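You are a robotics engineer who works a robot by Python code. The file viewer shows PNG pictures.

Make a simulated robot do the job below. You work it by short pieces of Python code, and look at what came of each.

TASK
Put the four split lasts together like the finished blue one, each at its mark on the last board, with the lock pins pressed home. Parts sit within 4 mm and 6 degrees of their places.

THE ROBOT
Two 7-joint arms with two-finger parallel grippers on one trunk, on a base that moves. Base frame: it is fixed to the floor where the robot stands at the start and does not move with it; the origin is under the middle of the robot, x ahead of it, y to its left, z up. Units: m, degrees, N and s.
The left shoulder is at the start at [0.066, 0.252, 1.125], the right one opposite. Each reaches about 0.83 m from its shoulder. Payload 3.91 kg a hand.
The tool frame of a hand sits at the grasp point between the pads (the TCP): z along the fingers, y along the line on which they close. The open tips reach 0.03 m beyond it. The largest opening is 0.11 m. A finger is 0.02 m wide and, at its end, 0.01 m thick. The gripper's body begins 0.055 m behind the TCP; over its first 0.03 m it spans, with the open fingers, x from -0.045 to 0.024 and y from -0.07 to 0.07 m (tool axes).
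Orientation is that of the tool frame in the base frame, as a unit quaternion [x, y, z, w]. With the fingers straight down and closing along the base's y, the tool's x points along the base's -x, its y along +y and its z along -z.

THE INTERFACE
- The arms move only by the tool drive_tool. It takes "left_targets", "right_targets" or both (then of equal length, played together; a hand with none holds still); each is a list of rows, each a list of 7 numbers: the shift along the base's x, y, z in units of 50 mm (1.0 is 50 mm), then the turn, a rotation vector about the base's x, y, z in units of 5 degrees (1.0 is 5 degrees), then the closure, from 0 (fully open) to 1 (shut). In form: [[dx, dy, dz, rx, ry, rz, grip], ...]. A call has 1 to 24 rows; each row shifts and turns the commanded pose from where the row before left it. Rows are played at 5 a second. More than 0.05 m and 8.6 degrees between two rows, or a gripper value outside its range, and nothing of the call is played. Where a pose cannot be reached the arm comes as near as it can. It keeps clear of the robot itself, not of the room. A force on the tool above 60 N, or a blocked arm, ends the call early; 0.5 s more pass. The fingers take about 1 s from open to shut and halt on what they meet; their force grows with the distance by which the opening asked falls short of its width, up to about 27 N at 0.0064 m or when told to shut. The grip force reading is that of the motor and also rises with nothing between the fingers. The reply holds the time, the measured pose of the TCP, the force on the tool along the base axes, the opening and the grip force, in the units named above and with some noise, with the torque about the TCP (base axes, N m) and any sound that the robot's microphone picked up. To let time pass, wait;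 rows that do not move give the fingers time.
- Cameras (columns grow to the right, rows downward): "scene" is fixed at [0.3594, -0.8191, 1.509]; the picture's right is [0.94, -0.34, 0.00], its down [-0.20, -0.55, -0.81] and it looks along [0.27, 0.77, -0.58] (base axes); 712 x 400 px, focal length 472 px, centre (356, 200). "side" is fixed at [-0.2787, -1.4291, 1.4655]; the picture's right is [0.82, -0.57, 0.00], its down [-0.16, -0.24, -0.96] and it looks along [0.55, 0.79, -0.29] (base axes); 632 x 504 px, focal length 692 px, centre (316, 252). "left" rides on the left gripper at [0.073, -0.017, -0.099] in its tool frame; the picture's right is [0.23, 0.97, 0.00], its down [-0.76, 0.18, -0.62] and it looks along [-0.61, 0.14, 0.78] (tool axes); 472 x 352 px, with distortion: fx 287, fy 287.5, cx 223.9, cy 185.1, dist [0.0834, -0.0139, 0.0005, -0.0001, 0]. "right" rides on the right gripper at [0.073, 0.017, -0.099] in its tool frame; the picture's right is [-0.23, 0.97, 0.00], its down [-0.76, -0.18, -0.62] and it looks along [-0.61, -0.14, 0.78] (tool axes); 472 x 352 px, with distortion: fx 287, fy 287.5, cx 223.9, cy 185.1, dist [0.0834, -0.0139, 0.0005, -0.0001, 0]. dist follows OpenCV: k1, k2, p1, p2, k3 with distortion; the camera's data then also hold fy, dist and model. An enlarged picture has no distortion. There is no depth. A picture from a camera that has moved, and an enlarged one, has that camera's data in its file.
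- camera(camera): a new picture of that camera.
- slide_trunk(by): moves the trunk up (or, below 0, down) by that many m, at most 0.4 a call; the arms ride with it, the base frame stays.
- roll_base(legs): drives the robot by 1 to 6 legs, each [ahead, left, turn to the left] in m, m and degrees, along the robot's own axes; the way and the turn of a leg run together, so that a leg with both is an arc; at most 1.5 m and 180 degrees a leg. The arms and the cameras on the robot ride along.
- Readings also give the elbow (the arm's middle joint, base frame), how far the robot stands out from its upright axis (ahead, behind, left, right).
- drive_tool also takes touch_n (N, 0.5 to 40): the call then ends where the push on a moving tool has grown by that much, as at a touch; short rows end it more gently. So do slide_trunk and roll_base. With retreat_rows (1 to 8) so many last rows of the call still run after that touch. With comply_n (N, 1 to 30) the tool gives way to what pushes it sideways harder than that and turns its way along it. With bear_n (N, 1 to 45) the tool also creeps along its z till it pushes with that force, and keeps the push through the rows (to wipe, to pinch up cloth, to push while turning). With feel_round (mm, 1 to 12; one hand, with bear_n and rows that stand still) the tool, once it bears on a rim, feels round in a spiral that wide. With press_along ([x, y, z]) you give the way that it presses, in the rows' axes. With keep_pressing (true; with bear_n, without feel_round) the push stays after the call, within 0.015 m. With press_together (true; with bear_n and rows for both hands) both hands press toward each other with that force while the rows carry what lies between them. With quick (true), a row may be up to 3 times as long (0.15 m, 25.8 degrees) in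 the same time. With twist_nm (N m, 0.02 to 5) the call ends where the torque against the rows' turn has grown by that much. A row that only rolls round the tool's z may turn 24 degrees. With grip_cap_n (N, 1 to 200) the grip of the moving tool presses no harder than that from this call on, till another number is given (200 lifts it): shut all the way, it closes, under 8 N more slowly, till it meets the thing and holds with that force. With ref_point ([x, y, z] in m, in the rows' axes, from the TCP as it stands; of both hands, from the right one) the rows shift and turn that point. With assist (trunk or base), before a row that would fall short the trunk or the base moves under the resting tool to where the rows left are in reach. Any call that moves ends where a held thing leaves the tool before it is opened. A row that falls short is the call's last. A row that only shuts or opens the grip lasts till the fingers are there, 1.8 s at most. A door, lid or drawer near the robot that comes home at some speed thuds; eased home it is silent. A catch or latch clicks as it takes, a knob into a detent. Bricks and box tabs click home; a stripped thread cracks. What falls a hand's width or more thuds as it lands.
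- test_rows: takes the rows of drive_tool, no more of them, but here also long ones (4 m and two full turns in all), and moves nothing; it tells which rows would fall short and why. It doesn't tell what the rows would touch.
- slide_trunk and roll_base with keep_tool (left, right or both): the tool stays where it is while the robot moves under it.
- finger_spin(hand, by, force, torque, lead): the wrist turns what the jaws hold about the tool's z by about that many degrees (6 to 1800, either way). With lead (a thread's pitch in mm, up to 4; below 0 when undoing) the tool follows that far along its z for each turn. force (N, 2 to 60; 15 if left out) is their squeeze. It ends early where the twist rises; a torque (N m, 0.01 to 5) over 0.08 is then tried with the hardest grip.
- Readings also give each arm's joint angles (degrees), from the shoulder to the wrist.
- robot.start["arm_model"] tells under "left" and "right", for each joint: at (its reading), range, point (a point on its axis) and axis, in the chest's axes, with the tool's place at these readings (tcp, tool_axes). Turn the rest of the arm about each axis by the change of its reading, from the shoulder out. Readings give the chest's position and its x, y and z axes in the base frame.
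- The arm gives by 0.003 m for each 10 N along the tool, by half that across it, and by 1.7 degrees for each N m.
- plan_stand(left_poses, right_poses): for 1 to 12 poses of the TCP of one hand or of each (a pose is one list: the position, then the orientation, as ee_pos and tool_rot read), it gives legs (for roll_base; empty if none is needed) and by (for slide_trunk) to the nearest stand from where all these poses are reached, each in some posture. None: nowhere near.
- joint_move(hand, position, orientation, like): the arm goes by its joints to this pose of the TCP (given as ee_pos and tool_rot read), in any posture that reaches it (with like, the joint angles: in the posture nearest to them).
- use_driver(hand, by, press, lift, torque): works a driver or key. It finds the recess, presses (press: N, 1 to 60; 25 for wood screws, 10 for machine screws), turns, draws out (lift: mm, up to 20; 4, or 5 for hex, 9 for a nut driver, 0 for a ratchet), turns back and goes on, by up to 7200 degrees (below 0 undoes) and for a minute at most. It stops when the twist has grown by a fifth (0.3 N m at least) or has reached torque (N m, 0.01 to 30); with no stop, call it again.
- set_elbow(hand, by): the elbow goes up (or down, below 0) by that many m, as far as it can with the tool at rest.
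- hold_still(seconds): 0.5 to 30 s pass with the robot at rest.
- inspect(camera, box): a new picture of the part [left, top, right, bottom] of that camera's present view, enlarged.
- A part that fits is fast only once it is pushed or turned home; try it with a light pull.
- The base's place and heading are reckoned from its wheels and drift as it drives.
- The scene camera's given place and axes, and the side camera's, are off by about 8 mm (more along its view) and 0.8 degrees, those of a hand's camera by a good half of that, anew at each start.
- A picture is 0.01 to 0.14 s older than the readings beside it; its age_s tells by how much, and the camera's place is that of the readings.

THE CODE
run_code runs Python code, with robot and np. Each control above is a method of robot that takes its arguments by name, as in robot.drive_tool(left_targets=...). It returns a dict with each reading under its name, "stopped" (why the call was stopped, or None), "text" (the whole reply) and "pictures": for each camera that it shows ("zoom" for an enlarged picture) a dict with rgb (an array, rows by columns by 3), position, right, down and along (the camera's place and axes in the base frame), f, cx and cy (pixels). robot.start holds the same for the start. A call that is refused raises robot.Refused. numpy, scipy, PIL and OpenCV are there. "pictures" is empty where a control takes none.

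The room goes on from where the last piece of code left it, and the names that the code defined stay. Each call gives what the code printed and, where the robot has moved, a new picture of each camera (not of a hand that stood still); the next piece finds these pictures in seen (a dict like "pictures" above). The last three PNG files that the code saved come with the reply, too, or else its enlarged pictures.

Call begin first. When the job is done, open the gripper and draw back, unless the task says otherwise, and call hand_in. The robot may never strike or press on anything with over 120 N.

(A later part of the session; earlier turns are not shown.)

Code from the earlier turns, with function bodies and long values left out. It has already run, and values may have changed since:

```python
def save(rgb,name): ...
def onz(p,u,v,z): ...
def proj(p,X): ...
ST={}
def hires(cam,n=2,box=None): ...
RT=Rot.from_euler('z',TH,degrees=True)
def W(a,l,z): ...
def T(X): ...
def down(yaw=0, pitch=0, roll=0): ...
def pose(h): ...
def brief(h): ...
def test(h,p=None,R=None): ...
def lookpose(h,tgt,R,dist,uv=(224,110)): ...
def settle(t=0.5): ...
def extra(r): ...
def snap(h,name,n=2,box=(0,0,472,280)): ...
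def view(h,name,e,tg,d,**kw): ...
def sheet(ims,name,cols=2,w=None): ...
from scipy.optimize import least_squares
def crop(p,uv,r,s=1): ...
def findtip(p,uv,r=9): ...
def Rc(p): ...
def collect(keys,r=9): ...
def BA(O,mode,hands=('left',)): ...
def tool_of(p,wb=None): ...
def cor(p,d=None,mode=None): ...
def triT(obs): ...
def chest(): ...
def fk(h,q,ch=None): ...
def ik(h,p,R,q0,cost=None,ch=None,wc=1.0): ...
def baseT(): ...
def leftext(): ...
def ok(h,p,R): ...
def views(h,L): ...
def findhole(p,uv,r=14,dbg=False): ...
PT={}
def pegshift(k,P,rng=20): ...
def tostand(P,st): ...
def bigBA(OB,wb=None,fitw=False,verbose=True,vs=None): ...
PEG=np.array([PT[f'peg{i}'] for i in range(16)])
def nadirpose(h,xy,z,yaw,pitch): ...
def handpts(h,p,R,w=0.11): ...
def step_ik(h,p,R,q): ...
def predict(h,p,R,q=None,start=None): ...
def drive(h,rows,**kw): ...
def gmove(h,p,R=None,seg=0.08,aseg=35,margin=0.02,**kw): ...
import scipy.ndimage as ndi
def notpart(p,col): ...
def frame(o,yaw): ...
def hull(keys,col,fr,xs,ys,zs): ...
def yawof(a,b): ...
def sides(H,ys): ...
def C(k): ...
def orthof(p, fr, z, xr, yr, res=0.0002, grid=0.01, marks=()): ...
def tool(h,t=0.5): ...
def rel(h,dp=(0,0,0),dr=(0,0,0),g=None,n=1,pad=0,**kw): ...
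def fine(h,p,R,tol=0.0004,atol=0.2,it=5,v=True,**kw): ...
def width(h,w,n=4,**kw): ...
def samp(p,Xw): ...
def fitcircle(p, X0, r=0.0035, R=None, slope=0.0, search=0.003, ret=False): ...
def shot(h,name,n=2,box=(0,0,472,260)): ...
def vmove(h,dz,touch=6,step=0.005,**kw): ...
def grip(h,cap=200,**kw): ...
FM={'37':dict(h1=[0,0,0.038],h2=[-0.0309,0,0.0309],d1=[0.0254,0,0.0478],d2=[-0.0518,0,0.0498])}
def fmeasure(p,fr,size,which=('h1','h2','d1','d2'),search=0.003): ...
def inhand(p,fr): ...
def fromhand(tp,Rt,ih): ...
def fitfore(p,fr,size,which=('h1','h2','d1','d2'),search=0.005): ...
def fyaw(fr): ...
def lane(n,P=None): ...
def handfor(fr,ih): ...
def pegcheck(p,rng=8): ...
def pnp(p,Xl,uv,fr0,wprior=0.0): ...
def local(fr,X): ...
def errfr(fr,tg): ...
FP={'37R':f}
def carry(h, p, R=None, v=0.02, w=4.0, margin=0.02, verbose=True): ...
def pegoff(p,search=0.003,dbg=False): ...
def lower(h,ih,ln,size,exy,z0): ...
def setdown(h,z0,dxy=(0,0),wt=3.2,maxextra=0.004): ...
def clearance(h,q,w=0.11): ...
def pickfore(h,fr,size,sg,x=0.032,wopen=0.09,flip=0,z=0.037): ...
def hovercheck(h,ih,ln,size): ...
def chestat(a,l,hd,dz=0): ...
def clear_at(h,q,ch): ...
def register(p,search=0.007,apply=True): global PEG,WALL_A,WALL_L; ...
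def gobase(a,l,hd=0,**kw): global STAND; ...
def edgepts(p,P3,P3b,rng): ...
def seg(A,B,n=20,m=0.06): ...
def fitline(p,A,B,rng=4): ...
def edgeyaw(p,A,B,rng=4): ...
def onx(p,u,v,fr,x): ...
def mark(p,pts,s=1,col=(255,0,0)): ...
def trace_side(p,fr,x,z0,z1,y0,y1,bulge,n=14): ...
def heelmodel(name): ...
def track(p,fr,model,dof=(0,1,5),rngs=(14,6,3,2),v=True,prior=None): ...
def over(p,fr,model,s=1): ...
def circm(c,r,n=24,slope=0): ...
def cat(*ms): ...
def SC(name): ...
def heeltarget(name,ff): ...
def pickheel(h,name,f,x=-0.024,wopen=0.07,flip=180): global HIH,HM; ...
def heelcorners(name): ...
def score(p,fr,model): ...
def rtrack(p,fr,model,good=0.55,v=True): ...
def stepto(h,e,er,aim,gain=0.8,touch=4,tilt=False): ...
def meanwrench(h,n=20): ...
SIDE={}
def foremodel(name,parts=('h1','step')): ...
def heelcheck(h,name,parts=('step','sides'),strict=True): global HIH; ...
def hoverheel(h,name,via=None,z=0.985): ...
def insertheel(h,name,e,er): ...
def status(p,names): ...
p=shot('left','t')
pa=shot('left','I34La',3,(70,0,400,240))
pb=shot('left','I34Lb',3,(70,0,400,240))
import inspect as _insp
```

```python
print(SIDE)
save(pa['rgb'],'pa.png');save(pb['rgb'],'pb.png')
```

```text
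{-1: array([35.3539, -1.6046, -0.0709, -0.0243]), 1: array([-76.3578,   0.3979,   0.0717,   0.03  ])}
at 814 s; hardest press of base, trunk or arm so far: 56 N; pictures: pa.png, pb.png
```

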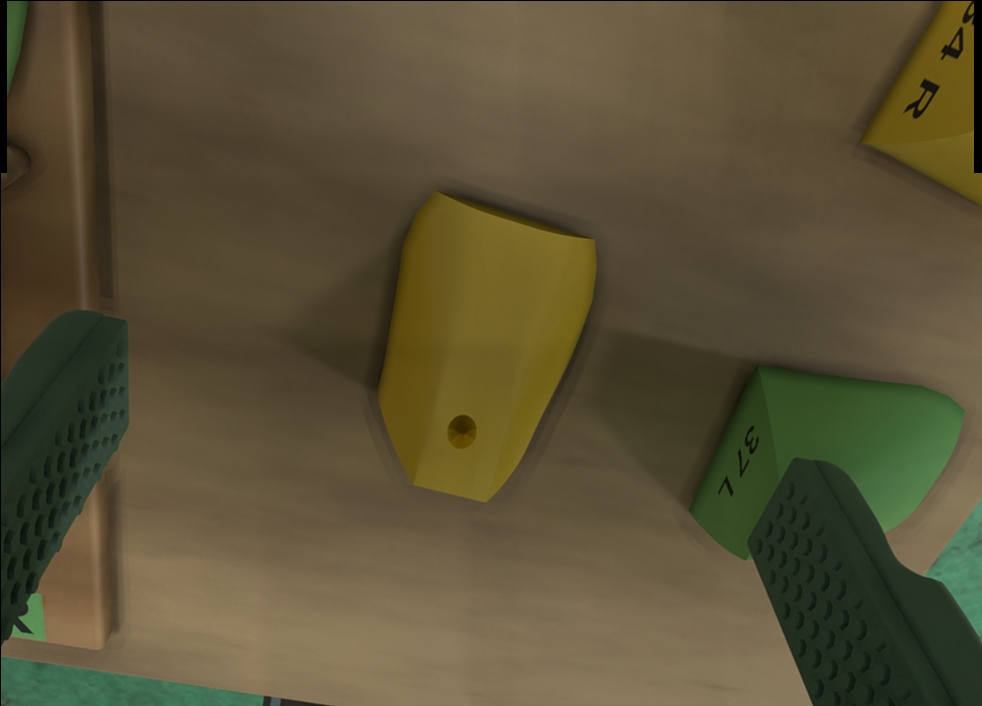

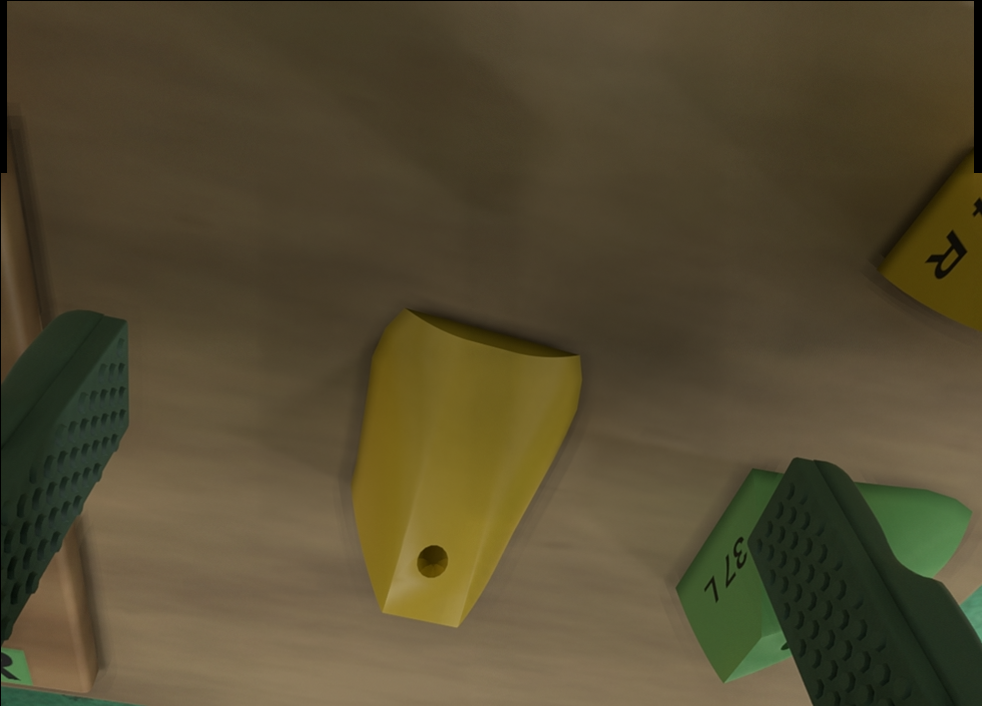

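```python
print(T(pa['position']),T(pb['position']))
for nm,a,b in [('fL',(437,191),(406,308)),('fR',(595,239),(579,355)),('hole',(461.5,431),(431.5,561)),('rL',(413,485),(383,612)),('rR',(486,502),(457,627))]:
    X,e=triT([(pa,*a),(pb,*b)]);print(nm,X.round(4),np.round(e,2), T(onz(pa,*a,0.85)).round(4),T(onz(pb,*b,0.85)).round(4))
print(T(onz(pa,378,392,0.85)))
ims=[crop(pa,uv,25,8) for uv in[(437,191),(595,239),(413,485),(486,502)]]+[crop(pb,uv,25,8) for uv in[(406,308),(579,355),(383,612),(457,627)]]
sheet(ims,'a.png',cols=4)
```

```text
[ 0.6116 -0.0095  1.0713] [ 0.6587 -0.0103  1.0184]
fL [ 0.5439 -0.0173  0.8468] [0.18 0.18] [ 0.5449 -0.0173  0.85  ] [ 0.5461 -0.0169  0.85  ]
fR [ 0.5413 -0.0596  0.8472] [0.14 0.14] [ 0.5422 -0.0592  0.85  ] [ 0.5432 -0.0587  0.85  ]
hole [ 0.4977 -0.0343  0.8814] [0.14 0.14] [ 0.4788 -0.0385  0.85  ] [ 0.4607 -0.0396  0.85  ]
rL [ 0.4832 -0.0249  0.8883] [0.03 0.03] [ 0.4563 -0.0281  0.85  ] [ 0.4315 -0.0292  0.85  ]
rR [ 0.4825 -0.0443  0.8888] [0.14 0.14] [ 0.4551 -0.0518  0.85  ] [ 0.4297 -0.0543  0.85  ]
[ 0.4862 -0.0122  0.85  ]
at 814 s; hardest press of base, trunk or arm so far: 56 N; pictures: a.png
```

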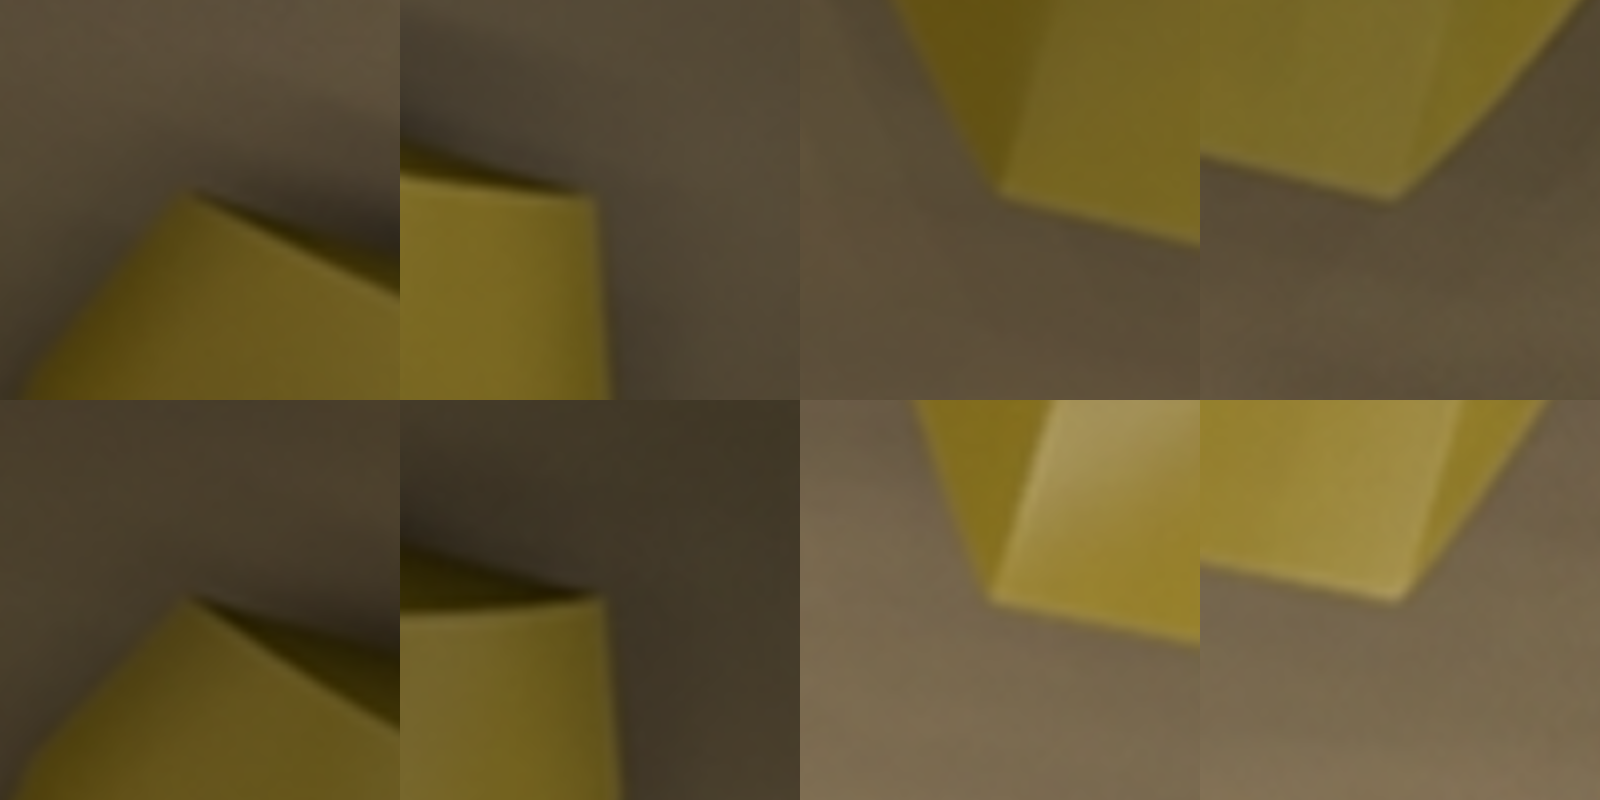

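```python
obsA=np.array([(435.6,189.9),(594.3,238.6),(461.5,431),(412.9,484),(485.5,502.3),]);obsB=np.array([(404.2,307.4),(579.5,354.7),(431.5,561),(381.7,612.1),(457,627.2)])
def shifted(p,d):
    q=dict(p);q['position']=np.array(p['position'])+d;return q
X0=np.array([W(*triT([(pa,*a),(pb,*b)])[0]) for a,b in zip(obsA,obsB)])
def f(x):
    X=X0+x[:15].reshape(5,3)/1000;da=x[15:18]/1000;db=x[18:21]/1000
    return np.r_[(proj(shifted(pa,da),X)-obsA).ravel()/0.4,(proj(shifted(pb,db),X)-obsB).ravel()/0.4,(X[:2,2]-0.85)*1000/0.05,(X[3,2]-X[4,2])*1000/0.3,x[15:21]/0.8]
s=least_squares(f,np.zeros(21));X=X0+s.x[:15].reshape(5,3)/1000;print(T(X).round(4),s.x[15:].round(2),np.abs(s.fun).max())
pa2=shifted(pa,s.x[15:18]/1000);pb2=shifted(pb,s.x[18:21]/1000)
XT=T(X);d=XT[0]-XT[1];yaw=np.degrees(np.arctan2(d[1],d[0]))-90
fI=frame(np.r_[X[2,:2],0.85],yaw);print('yaw',yaw,(local(fI,X)*1000).round(2))
for p in (pa2,pb2):
    for sl in(-0.4,-0.5,-0.6,-0.7):
        Xh,r,e=fitcircle(p,X[2],0.0036,R=fI[1],slope=sl,ret=True,search=0.001);print(sl,(local(fI,Xh)*1000).round(2),r,e)
# front face picture (y,z) from pb
xf_=local(fI,X[0])[0]
ys=np.arange(0.026,-0.028,-0.00005);zs=np.arange(0.012,-0.003,-0.00005);Y,Z=np.meshgrid(ys,zs)
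im=samp(pb2,fI[0]+fI[1].apply(np.stack([0*Y+xf_,Y,Z],-1).reshape(-1,3))).reshape(*Y.shape,3)
save((255*(im/255)**0.6).astype(np.uint8),'a.png')
g=ndi.gaussian_filter1d(im[...,0]+im[...,1],4,axis=0,order=1)
arc=np.array([(ys[j],zs[g[:,j].argmin()]) for j in range(0,len(ys),20) if -0.0205<ys[j]<0.0185]);print((arc*1000).round(2).tolist())
```

```text
[[ 0.5456 -0.0167  0.85  ]
 [ 0.5428 -0.0589  0.85  ]
 [ 0.4991 -0.034   0.883 ]
 [ 0.4853 -0.0245  0.8903]
 [ 0.4838 -0.0439  0.8902]] [ 0.62 -0.08  0.22 -0.62  0.08 -0.13] 0.7785086512262033
yaw -3.8534045673596893 [[ 45.27  20.37  -0.  ]
 [ 45.27 -21.87  -0.  ]
 [  0.     0.    32.99]
 [-14.39   8.54  40.26]
 [-14.56 -10.91  40.17]]
-0.4 [-0.11 -0.05 33.04] 3.86 0.08
-0.5 [-0.1  -0.05 33.04] 3.79 0.026
-0.6 [-0.11 -0.05 33.06] 3.69 0.016
-0.7 [-0.11 -0.04 33.07] 3.61 0.058
-0.4 [-0.04 -0.13 33.01] 3.91 0.13
-0.5 [-0.03 -0.12 33.01] 3.79 0.045
-0.6 [-0.03 -0.11 33.01] 3.66 0.033
-0.7 [-0.03 -0.08 33.01] 3.51 0.096
[[18.0, 1.5], [17.0, 2.1], [16.0, 2.7], [15.0, 3.15], [14.0, 3.65], [13.0, 4.05], [12.0, 4.4], [11.0, 4.75], [10.0, 5.05], [9.0, 5.3], [8.0, 5.45], [7.0, 5.6], [6.0, 5.65], [5.0, 5.7], [4.0, 5.7], [3.0, 5.75], [2.0, 5.7], [1.0, 5.75], [-0.0, 5.7], [-1.0, 5.7], [-2.0, 5.65], [-3.0, 5.65], [-4.0, 5.75], [-5.0, 5.7], [-6.0, 5.7], [-7.0, 5.7], [-8.0, 5.55], [-9.0, 5.4], [-10.0, 5.2], [-11.0, 4.95], [-12.0, 4.7], [-13.0, 4.4], [-14.0, 4.0], [-15.0, 3.65], [-16.0, 3.2], [-17.0, 2.75], [-18.0, 2.25], [-19.0, 1.7], [-20.0, 1.1]]
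at 814 s; hardest press of base, trunk or arm so far: 56 N; pictures: a.png
```

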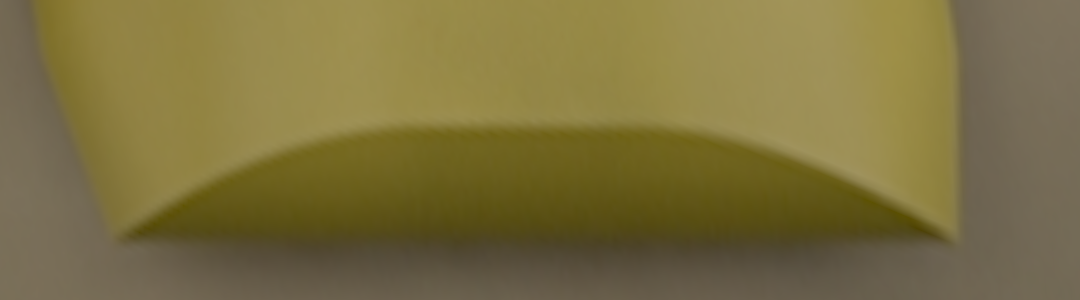

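```python
ARC=arc[::-1].copy()
def instepmodel(name,parts=('arc','hole','rear')):
    s=1/0.909 if name[:2]=='37' else 1.0;sg=1 if name[2]=='L' else -1;ms=[]
    az=lambda y:np.interp(y,ARC[:,0],ndi.gaussian_filter1d(ARC[:,1],0.6,mode='nearest'))
    if 'arc' in parts:
        y=np.linspace(-0.0185,0.0165,30);ms.append((np.stack([0*y+0.0453,y,az(y)],1)*s,np.stack([0*y+0.0453,y+4e-4,az(y+4e-4)],1)*s))
    if 'rear' in parts:
        a,b=seg([-0.0144,0.0086,0.0402],[-0.0144,-0.0109,0.0402],14,0.1);ms.append((a*s,b*s))
    if 'hole' in parts: ms.append(circm([0,0,0.033*s],0.0037,24,slope=-0.57))
    if 'bot' in parts:
        a,b=seg([0.0453,0.0204,0],[0.0453,-0.0219,0],16,0.15);ms.append((a*s,b*s))
    P,Pb=cat(*ms);return P*[1,sg,1],Pb*[1,sg,1]
IM=instepmodel('34L')
for p in(pa2,pb2,pa,pb):
    g=track(p,fI,IM);print(score(p,g,IM));g=track(p,fI,IM,range(6));print(score(p,g,IM))
h='left'
def igrip(name,f,x=-0.001,dz=0.002):
    s=SC(name);sg=1 if name[2]=='R' else -1
    return f[0]+f[1].apply([x,sg*0.0027*s,0.03+dz]),down(fyaw(f)+180)
pg,Rg=igrip('34L',fI)
p0,R0=pose(h);gmove(h,p0+[0,0,0.02]);gmove(h,pg+[0,0,0.06],Rg,step=0.02);width(h,0.068,grip_cap_n=200);fine(h,pg+[0,0,0.06],Rg,tol=0.001,it=1)
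r=vmove(h,-0.04,touch=4)
p=shot(h,'t');f=track(p,fI,IM);f6=track(p,f,IM,range(6));print(score(p,f6,IM),local(f,p['tp']),local(f6,p['tp']))
save(over(p,f6,IM),'a.png')
```

```text
track (array([-0.05, -0.05,  0.  ]), array([0., 0., 0.])) n 68 / 68 med 0.18 90% 0.33
0.938693152168154
track (array([0.11, 0.11, 0.32]), array([ 0.2 , -0.09, -0.08])) n 68 / 68 med 0.02 90% 0.06
0.9976056333736077
track (array([-0.04, -0.12,  0.  ]), array([0.  , 0.  , 0.06])) n 68 / 68 med 0.07 90% 0.22
0.979105611604813
track (array([-0.37, -0.  , -0.04]), array([ 0.22,  0.49, -0.14])) n 68 / 68 med 0.03 90% 0.12
0.992891123874094
track (array([-0.56, -0.22,  0.  ]), array([0., 0., 0.])) n 68 / 68 med 0.09 90% 0.14
0.9868879204961917
track (array([-0.48, -0.09,  0.1 ]), array([ 0.2 , -0.09, -0.08])) n 68 / 68 med 0.02 90% 0.06
0.9976056415089252
track (array([0.45, 0.06, 0.  ]), array([0.  , 0.  , 0.06])) n 68 / 68 med 0.11 90% 0.39
0.9479329060262744
track (array([0.22, 0.21, 0.09]), array([ 0.22,  0.49, -0.14])) n 68 / 68 med 0.03 90% 0.12
0.9928911311414567
left T=[ 0.5655 -0.0297  0.9538] yaw,pitch,roll=179.80,9.97,0.46 w=0.1099 gf=0.2 F=[-0.4, 0.3, -0.5] tq=[0.01, -0.04, -0.05] elb=[0.496 0.262 1.135] q=[118.5, 26.8, -89.0, 103.1, -79.0, 93.1, 76.6] err=3.1mm 0.00deg
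left T=[ 0.4976 -0.0392  0.9435] yaw,pitch,roll=176.17,0.08,-0.33 w=0.1099 gf=0.1 F=[-0.7, -0.6, 0.9] tq=[-0.02, -0.01, -0.02] elb=[0.494 0.269 1.14 ] q=[120.2, 27.9, -91.7, 122.6, -88.2, 88.8, 90.9] err=3.0mm 0.34deg
width 0.0678 gf 0.1 F [0.6, 0.2, -0.2]
fine it=1 err [-1.07  0.67 -1.32] [ 0.06 -0.1  -0.14] F [0.0, -0.23, 0.27]
left T=[ 0.4982 -0.0362  0.9034] yaw,pitch,roll=176.17,0.11,0.03 w=0.0678 gf=0.1 F=[0.5, 0.1, 0.5] tq=[-0.02, -0.01, -0.02] elb=[0.491 0.271 1.114] q=[115.9, 28.4, -94.8, 122.8, -94.2, 86.0, 90.8]
track (array([0.43, 0.13, 0.  ]), array([ 0.  ,  0.  , -0.02])) n 68 / 68 med 0.27 90% 1.8
track (array([0.21, 0.21, 0.99]), array([ 0.14,  0.08, -0.05])) n 68 / 68 med 0.03 90% 0.11
0.9901984033377272 [-0.0009 -0.0019  0.0533] [-0.0012 -0.002   0.0523]
at 822 s; hardest press of base, trunk or arm so far: 56 N; pictures: scene, left, side, a.png
```

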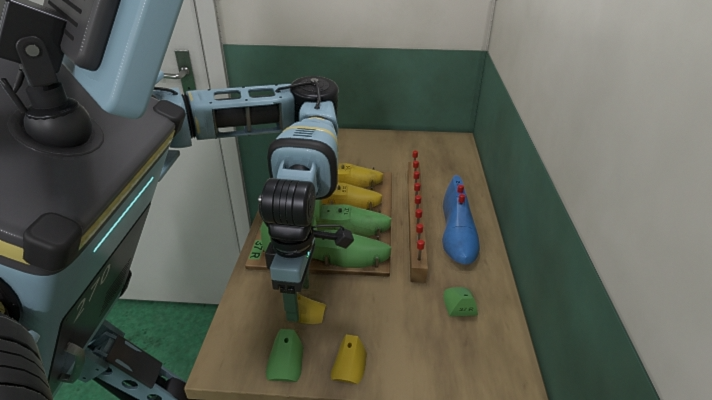

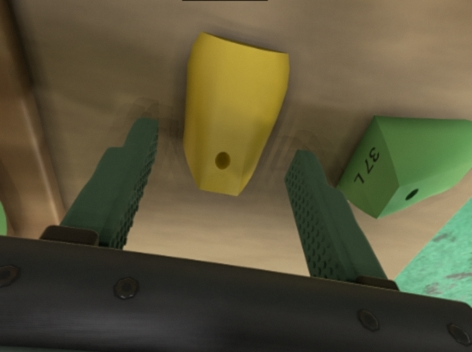

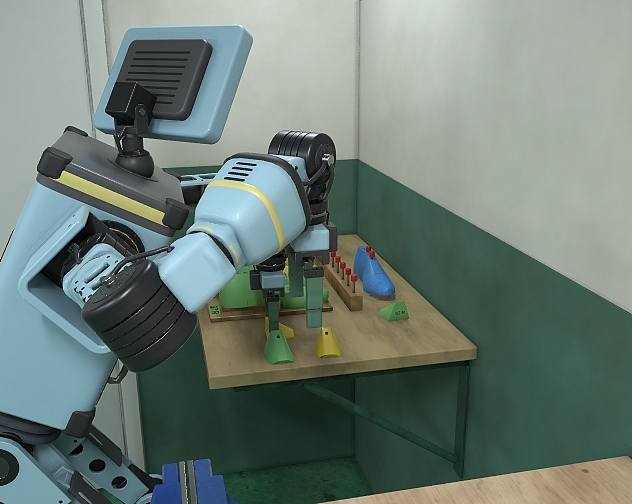

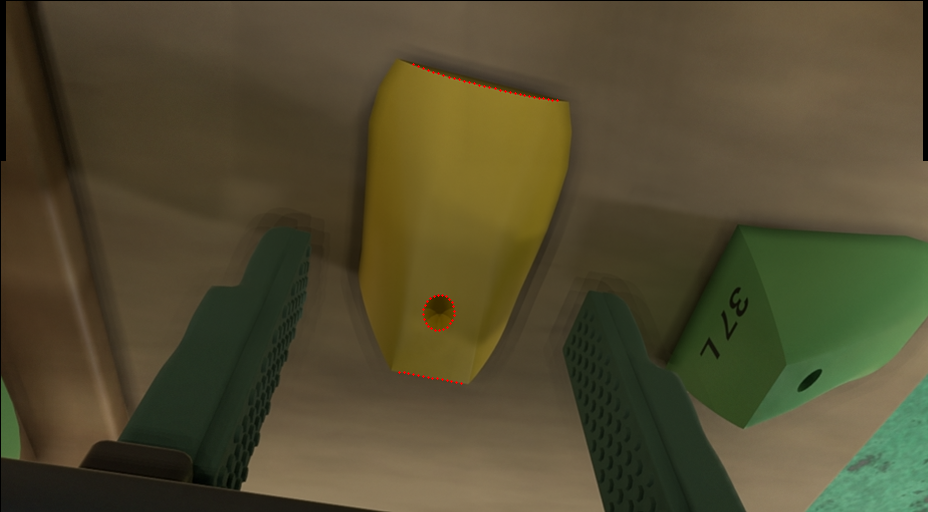

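```python
pg,Rg=igrip('34L',f6)
r=rel(h,pg+[0,0,0.002]-p['tp'],np.degrees((Rg*p['Rt'].inv()).as_rotvec()),n=8,touch_n=4)
p=shot(h,'t');f=track(p,f6,IM,range(6));print(local(f,p['tp']),T(p['tp']))
r=rel(h,(0,0,-0.007),n=10,touch_n=2.0);print(r['stopped'])
p=shot(h,'t');f=track(p,f,IM,range(6));print(local(f,p['tp']),T(p['tp']),ST['left_mean force'])
save(over(p,f,IM),'a.png')
```

```text
track (array([-1.2 , -0.03, -0.6 ]), array([-0.57, -0.25,  0.21])) n 68 / 68 med 0.05 90% 0.18
[-0.0015 -0.002   0.0334] [ 0.4968 -0.0353  0.8838]
  >> stopped in row 9 (left hand): the force on the tool changed by as much as was asked; the commanded pose now lies on the row's line, as far along as the tool got ["stopped in row 9 (left hand): the force on the tool changed by as much as was asked; the commanded pose now lies on the row's line, as far along as the tool got"]
stopped in row 9 (left hand): the force on the tool changed by as much as was asked; the commanded pose now lies on the row's line, as far along as the tool got
track (array([ 0.82, -0.72,  0.92]), array([ 0.39,  0.03, -0.12])) n 68 / 68 med 0.04 90% 0.19
[-0.0017 -0.002   0.0293] [ 0.4974 -0.0363  0.8806] [-0.32, -0.13, 0.07]
at 828 s; hardest press of base, trunk or arm so far: 56 N; pictures: scene, left, side, a.png
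```

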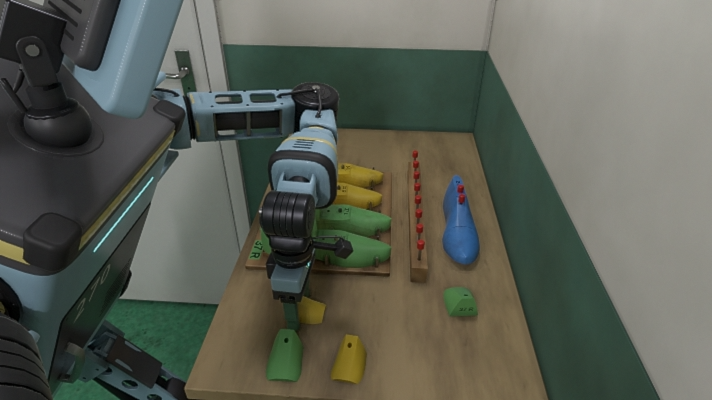

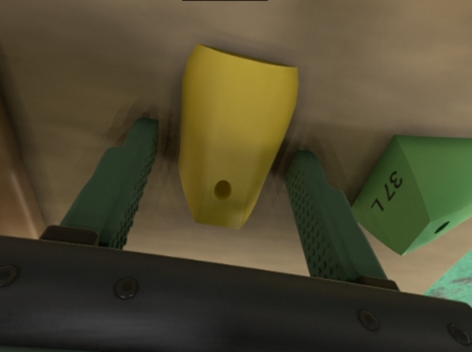

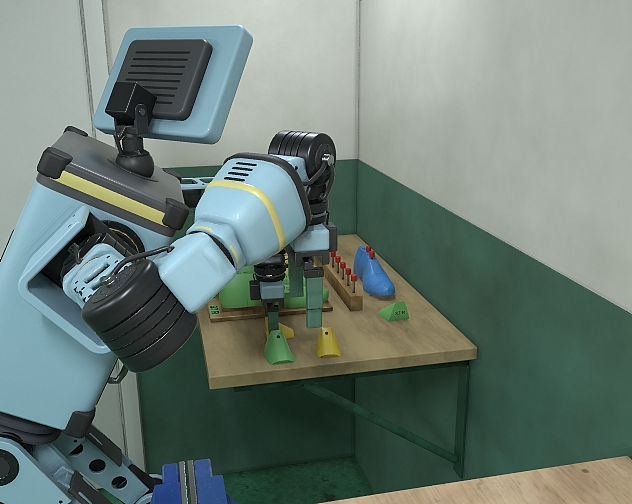

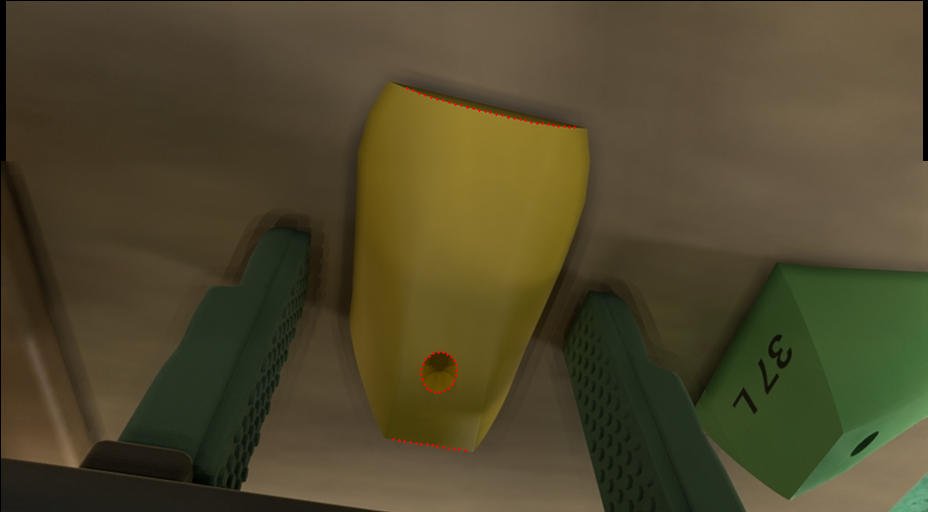

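```python
pg,Rg=igrip('34L',f,x=-0.0005,dz=0.0013)
r=rel(h,pg-p['tp'],n=3)
p0=shot(h,'g0');f0=track(p0,f,IM,range(6));print('tcp in part',local(f0,p0['tp']))
grip(h,cap=14)
p1=shot(h,'g1');f1=track(p1,f0,IM,range(6));print(local(f1,p1['tp']),errfr(f1,f0))
rel(h,(0,0,0.02),n=8);p2=shot(h,'g2');print(ST[h+'_mean force'],ST[h+'_torque'],ST[h+'_gripper_width'])
f2=track(p2,fromhand(p2['tp'],p2['Rt'],inhand(p1,f1)),IM,range(6));print(local(f2,p2['tp']))
settle(3);p3=shot(h,'g3');f3=track(p3,fromhand(p3['tp'],p3['Rt'],inhand(p2,f2)),IM,range(6));print(local(f3,p3['tp']),ST[h+'_gripper_width'],(RT.inv()*f3[1]).as_rotvec(degrees=True))
sheet([over(p1,f1,IM),over(p3,f3,IM)],'a.png')
IIH=inhand(p3,f3)
```

```text
track (array([-0.81,  0.4 , -1.04]), array([-0.31,  0.09,  0.07])) n 68 / 68 med 0.04 90% 0.15
tcp in part [ 0.0004 -0.0028  0.0313]
width 0.0481 gf 12.9 F [0.42, -0.04, 0.11] tq [-0.03, -0.01, 0.01]
track (array([-0.07, -0.25,  0.19]), array([ 0.25,  0.06, -0.09])) n 68 / 68 med 0.04 90% 0.14
[ 0.0004 -0.0024  0.0312] (array([-0.07, -0.25,  0.19]), array([ 0.25,  0.06, -0.09]))
[-0.41, -0.09, -0.56] [0.0, -0.02, -0.01] 0.0479
track (array([-0.06,  0.12, -0.3 ]), array([ 0.93,  0.03, -0.22])) n 68 / 68 med 0.04 90% 0.16
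[ 0.0004 -0.002   0.0316]
track (array([-0.  ,  0.06, -0.01]), array([ 0.09,  0.03, -0.05])) n 68 / 68 med 0.05 90% 0.18
[ 0.0004 -0.0021  0.0316] 0.0479 [ 0.9551  0.0094 -4.0961]
at 838 s; hardest press of base, trunk or arm so far: 56 N; pictures: scene, left, side, a.png
```

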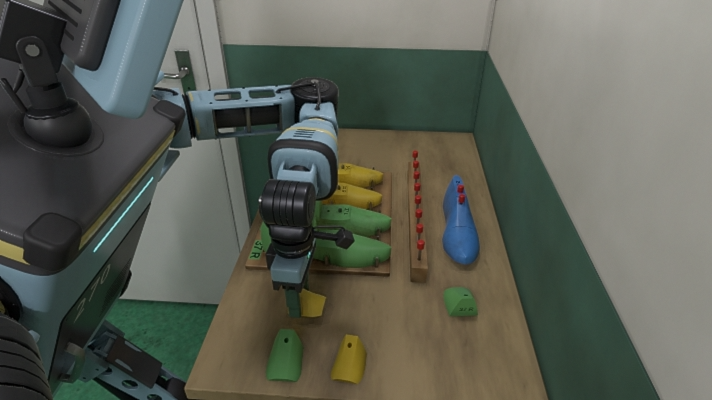

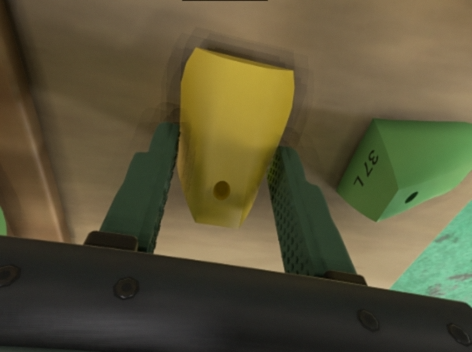

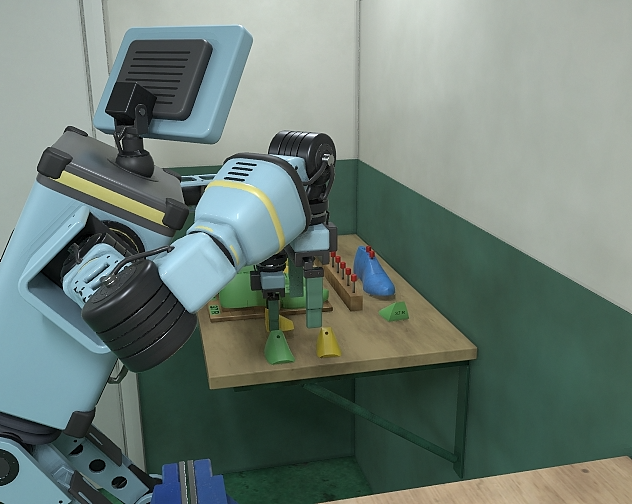

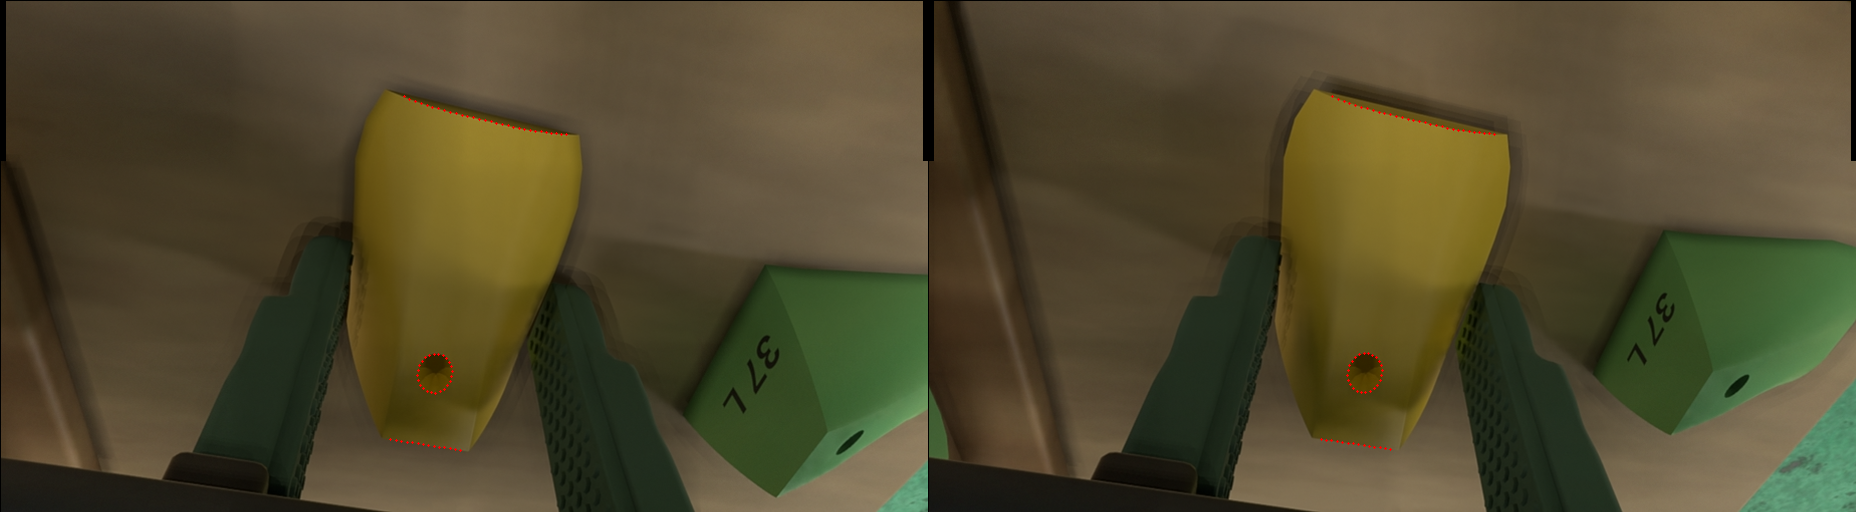

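```python
p,R=pose(h);carry(h,W(*T(p)[:2],0.975),v=0.012)
carry(h,W(0.555,0.03,0.975),down(180),v=0.012,w=3)
carry(h,W(0.545,0.335,0.975),down(180),v=0.012,w=3)
p=shot(h,'t');f,sc=rtrack(p,fromhand(p['tp'],p['Rt'],IIH),IM);print(local(f,p['tp']),pegoff(p))
n='34L';ff=track(p,FP[n],foremodel(n,('h1','d1')),rngs=(8,4,2));print(score(p,ff,foremodel(n,('h1','d1'))))
def forearc(name,x=0.0456,dz=0):
    s=1/0.909 if name[:2]=='37' else 1.0;P,Pb=instepmodel(name,('arc',));o=np.array([(x-0.0453)*s,0,FM[name[:2]]['h1'][2]+dz]);return P+o,Pb+o
save(over(p,ff,cat(foremodel(n,('h1','d1')),forearc(n)),2),'a.png')
```

```text
left T=[ 0.4982 -0.038   0.9748] yaw,pitch,roll=175.81,-0.25,0.06 w=0.0479 gf=12.3 F=[0.6, 0.0, -0.7] tq=[-0.06, -0.01, 0.04] elb=[0.494 0.271 1.152] q=[121.8, 28.3, -87.2, 122.6, -84.4, 92.0, 90.3] err=2.4
left T=[0.5558 0.0307 0.9756] yaw,pitch,roll=179.81,0.02,-0.11 w=0.0479 gf=12.6 F=[0.4, 0.2, -1.3] tq=[0.01, 0.01, -0.01] elb=[0.465 0.323 1.148] q=[123.0, 38.7, -88.0, 116.7, -84.2, 92.9, 78.2] err=1.2
left T=[0.5435 0.3363 0.9761] yaw,pitch,roll=-179.60,0.02,-0.11 w=0.0479 gf=12.5 F=[0.6, 0.8, -1.0] tq=[-0.04, 0.02, 0.01] elb=[0.266 0.463 1.129] q=[117.9, 81.5, -83.2, 111.6, -87.4, 96.5, 30.6] err=2.2
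rtrack score 0.98 (array([ 0.01, -0.2 , -0.01]), array([-0.33,  0.12,  0.09]))
[ 0.0003 -0.002   0.0316] {3: array([-0.26, -0.87]), 4: array([-0.41, -0.91]), 7: array([-0.55, -0.51]), 12: array([-0.13, -0.81])}
track (array([-0.53, -0.78,  0.  ]), array([0. , 0. , 0.1])) n 40 / 40 med 0.17 90% 0.35
0.9422903120624696
at 851 s; hardest press of base, trunk or arm so far: 56 N; pictures: scene, left, side, a.png
```

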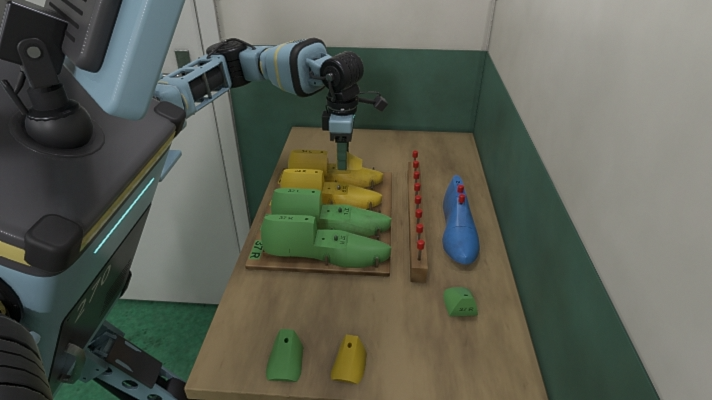

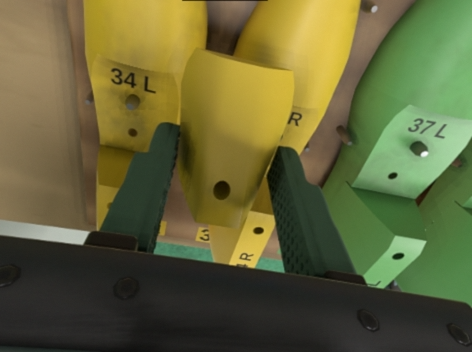

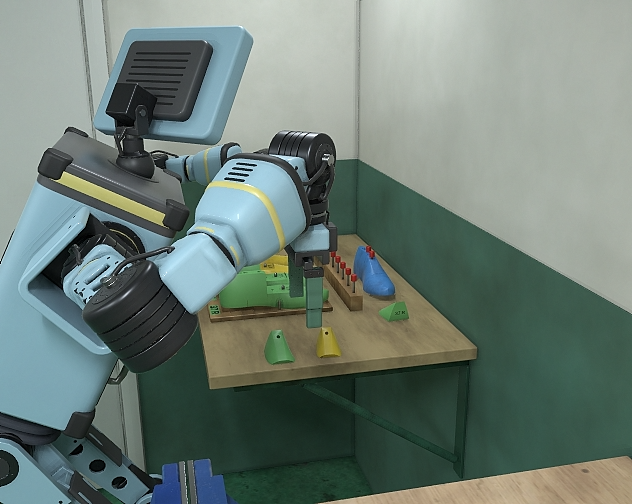

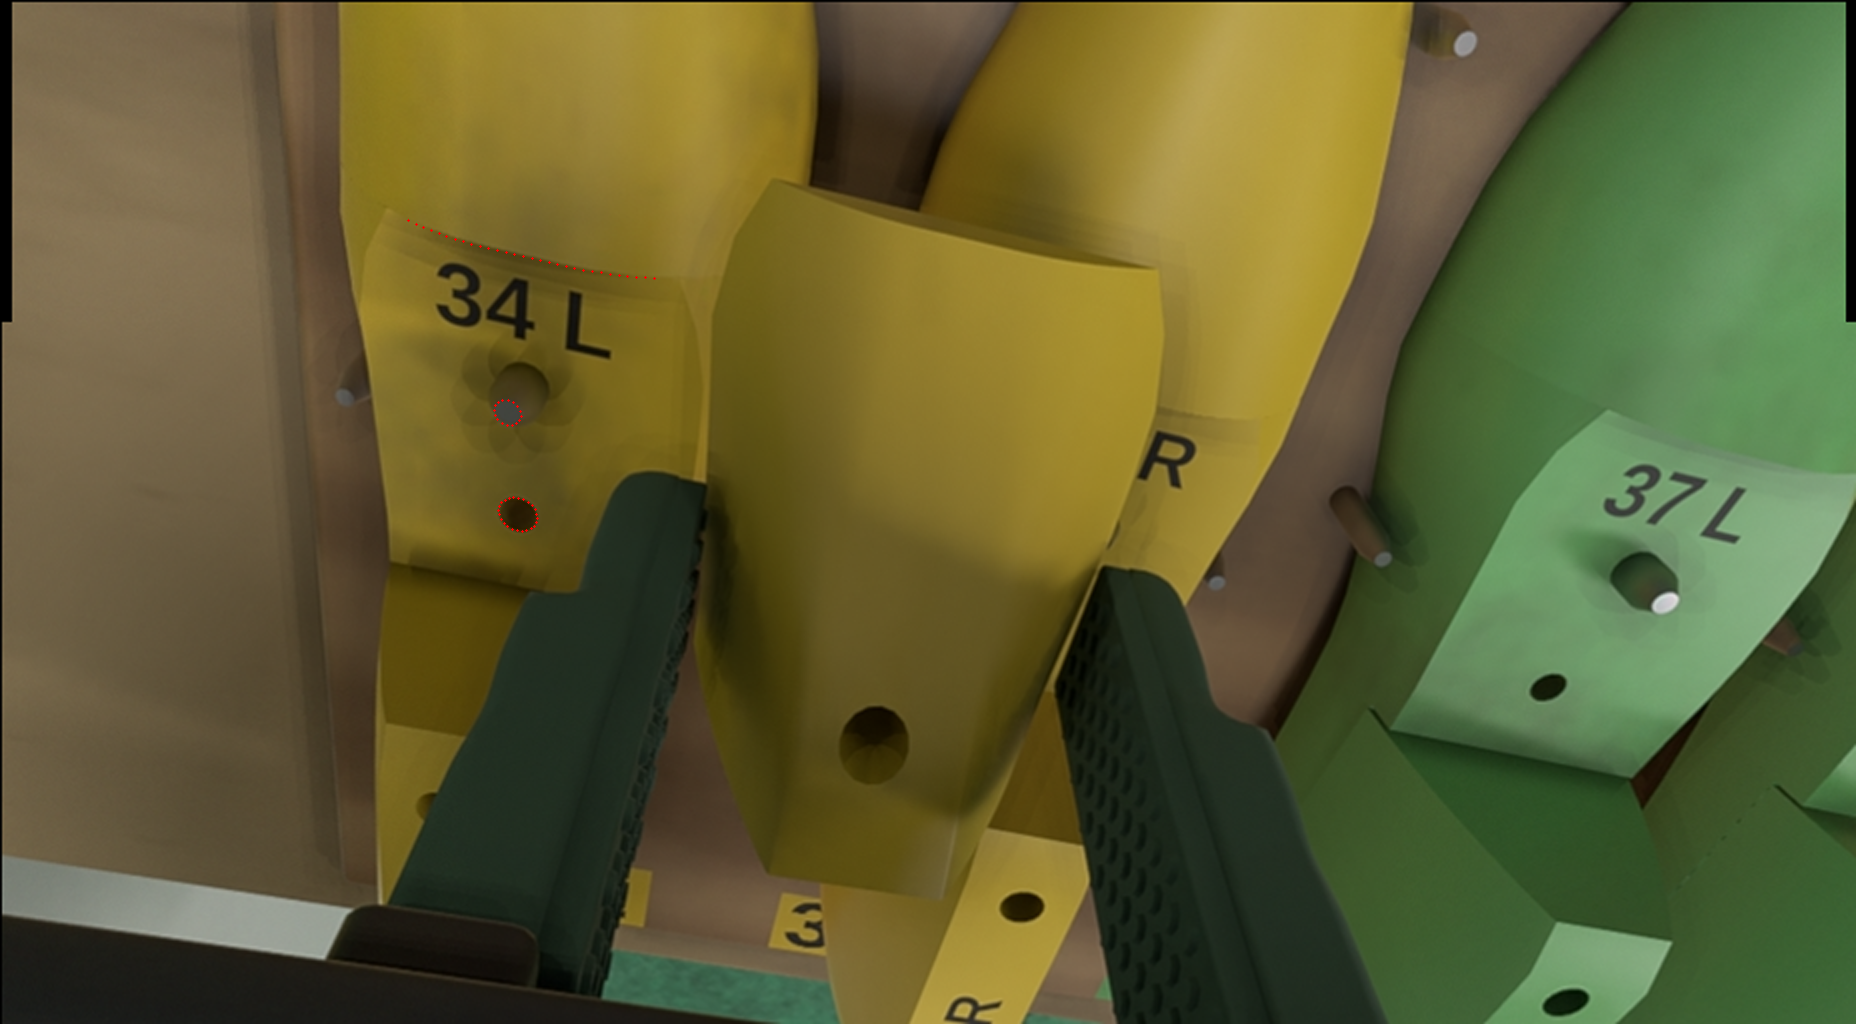

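```python
def refresh(p,names):
    D=pegoff(p);o=W(*np.median(list(D.values()),0)/1000,0);print('off',T(o)*1000,list(D))
    for n in names:
        m=foremodel(n,('h1','d1'));g=track(p,(FP[n][0]+o,FP[n][1]),m,rngs=(6,4,2),v=False);s=score(p,g,m)
        if s>0.75: g=(g[0]-o,g[1]);print(n,'moved',errfr(g,FP[n])[0][:2],errfr(g,FP[n])[1][2],'vs lane',errfr(g,lane(n)),round(s,2));FP[n]=g
        else: print(n,'poor',s)
refresh(p,['34L','37L'])
def insttarget(name,ff): return ff[0]+ff[1].apply([0,0,FM[name[:2]]['h1'][2]]),ff[1]
def instcheck(h,name,strict=True):
    global IIH
    p=shot(h,'t');f0=fromhand(p['tp'],p['Rt'],IIH)
    fi,sc=rtrack(p,f0,IM,v=False)
    if sc<0.55:
        if strict: save(over(p,fi,IM),'a.png');raise RuntimeError(f'poor fit {sc}')
        fi=f0
    slip=errfr(fi,f0);IIH=inhand(p,fi)
    D=pegoff(p);o=W(*np.median(list(D.values()),0)/1000,0) if D else np.zeros(3)
    ff=(FP[name][0]+o,FP[name][1]);A=forearc(name);fa=track(p,ff,A,dof=(0,1),rngs=(4,2),v=False)
    tg=insttarget(name,ff);dow=np.array([FM[name[:2]]['d1'][0],0,0])
    e=(local(tg,fi[0]+fi[1].apply(dow))-dow)*1000;er=errfr(fi,tg)[1]
    print('  ERR at dowel',e.round(2),'rot',er,'sc',round(sc,2),'slip',*slip,'\n   pegs',{k:v.tolist() for k,v in D.items()},'arc',errfr(fa,ff)[0][:2],round(score(p,fa,A),2),'F',ST[h+'_mean force'],'w',ST[h+'_gripper_width'])
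    im=mark(p,np.vstack([fi[0]+fi[1].apply(IM[0]),ff[0]+ff[1].apply(A[0]),PEG+o]),2)
    return im,e,er,fi,ff
name='34L';pt,Rt=handfor(insttarget(name,FP[name]),IIH);print(T(pt))
carry(h,np.array([*(pt+W(0.006,0,0))[:2],0.975]),Rt,v=0.012,w=3)
carry(h,pt+W(0.003,0,0.025),Rt,v=0.008)
im,e,er,fi,ff=instcheck(h,name);save(im,'a.png')
```

```text
off [-0.335 -0.84   0.   ] [3, 4, 7, 12]
34L moved [-0.19  0.07] 0.1 vs lane (array([-0.19,  0.11,  0.  ]), array([ 0.  ,  0.  , -0.15])) 0.94
37L moved [ 0.1  -0.04] -0.21 vs lane (array([-1.97,  0.68,  0.  ]), array([ 0.  ,  0.  , -0.51])) 0.86
[0.5145 0.3938 0.9282]
left T=[0.5226 0.3941 0.9745] yaw,pitch,roll=179.82,-0.47,1.19 w=0.0479 gf=12.0 F=[0.7, 0.1, -0.8] tq=[-0.01, 0.01, 0.03] elb=[0.224 0.474 1.13 ] q=[116.4, 89.0, -81.9, 108.3, -87.0, 95.5, 19.4] err=2.1
left T=[0.5159 0.3952 0.9543] yaw,pitch,roll=179.82,-0.47,1.19 w=0.0479 gf=12.4 F=[0.4, -0.1, -0.2] tq=[-0.04, -0.01, 0.01] elb=[0.214 0.474 1.131] q=[114.1, 90.2, -83.2, 109.7, -88.1, 92.1, 19.4] err=2.4
  ERR at dowel [ 2.12  1.94 26.1 ] rot [-0.16 -0.04  0.08] sc 1.0 slip [ 0.01 -0.03 -0.03] [-0.04  0.13 -0.03] 
   pegs {5: [-0.22, -0.63], 7: [-0.24, -0.35]} arc [ 0.39 -0.25] 0.99 F [0.35, 0.27, -0.52] w 0.0479
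at 855 s; hardest press of base, trunk or arm so far: 56 N; pictures: scene, left, side, a.png
```

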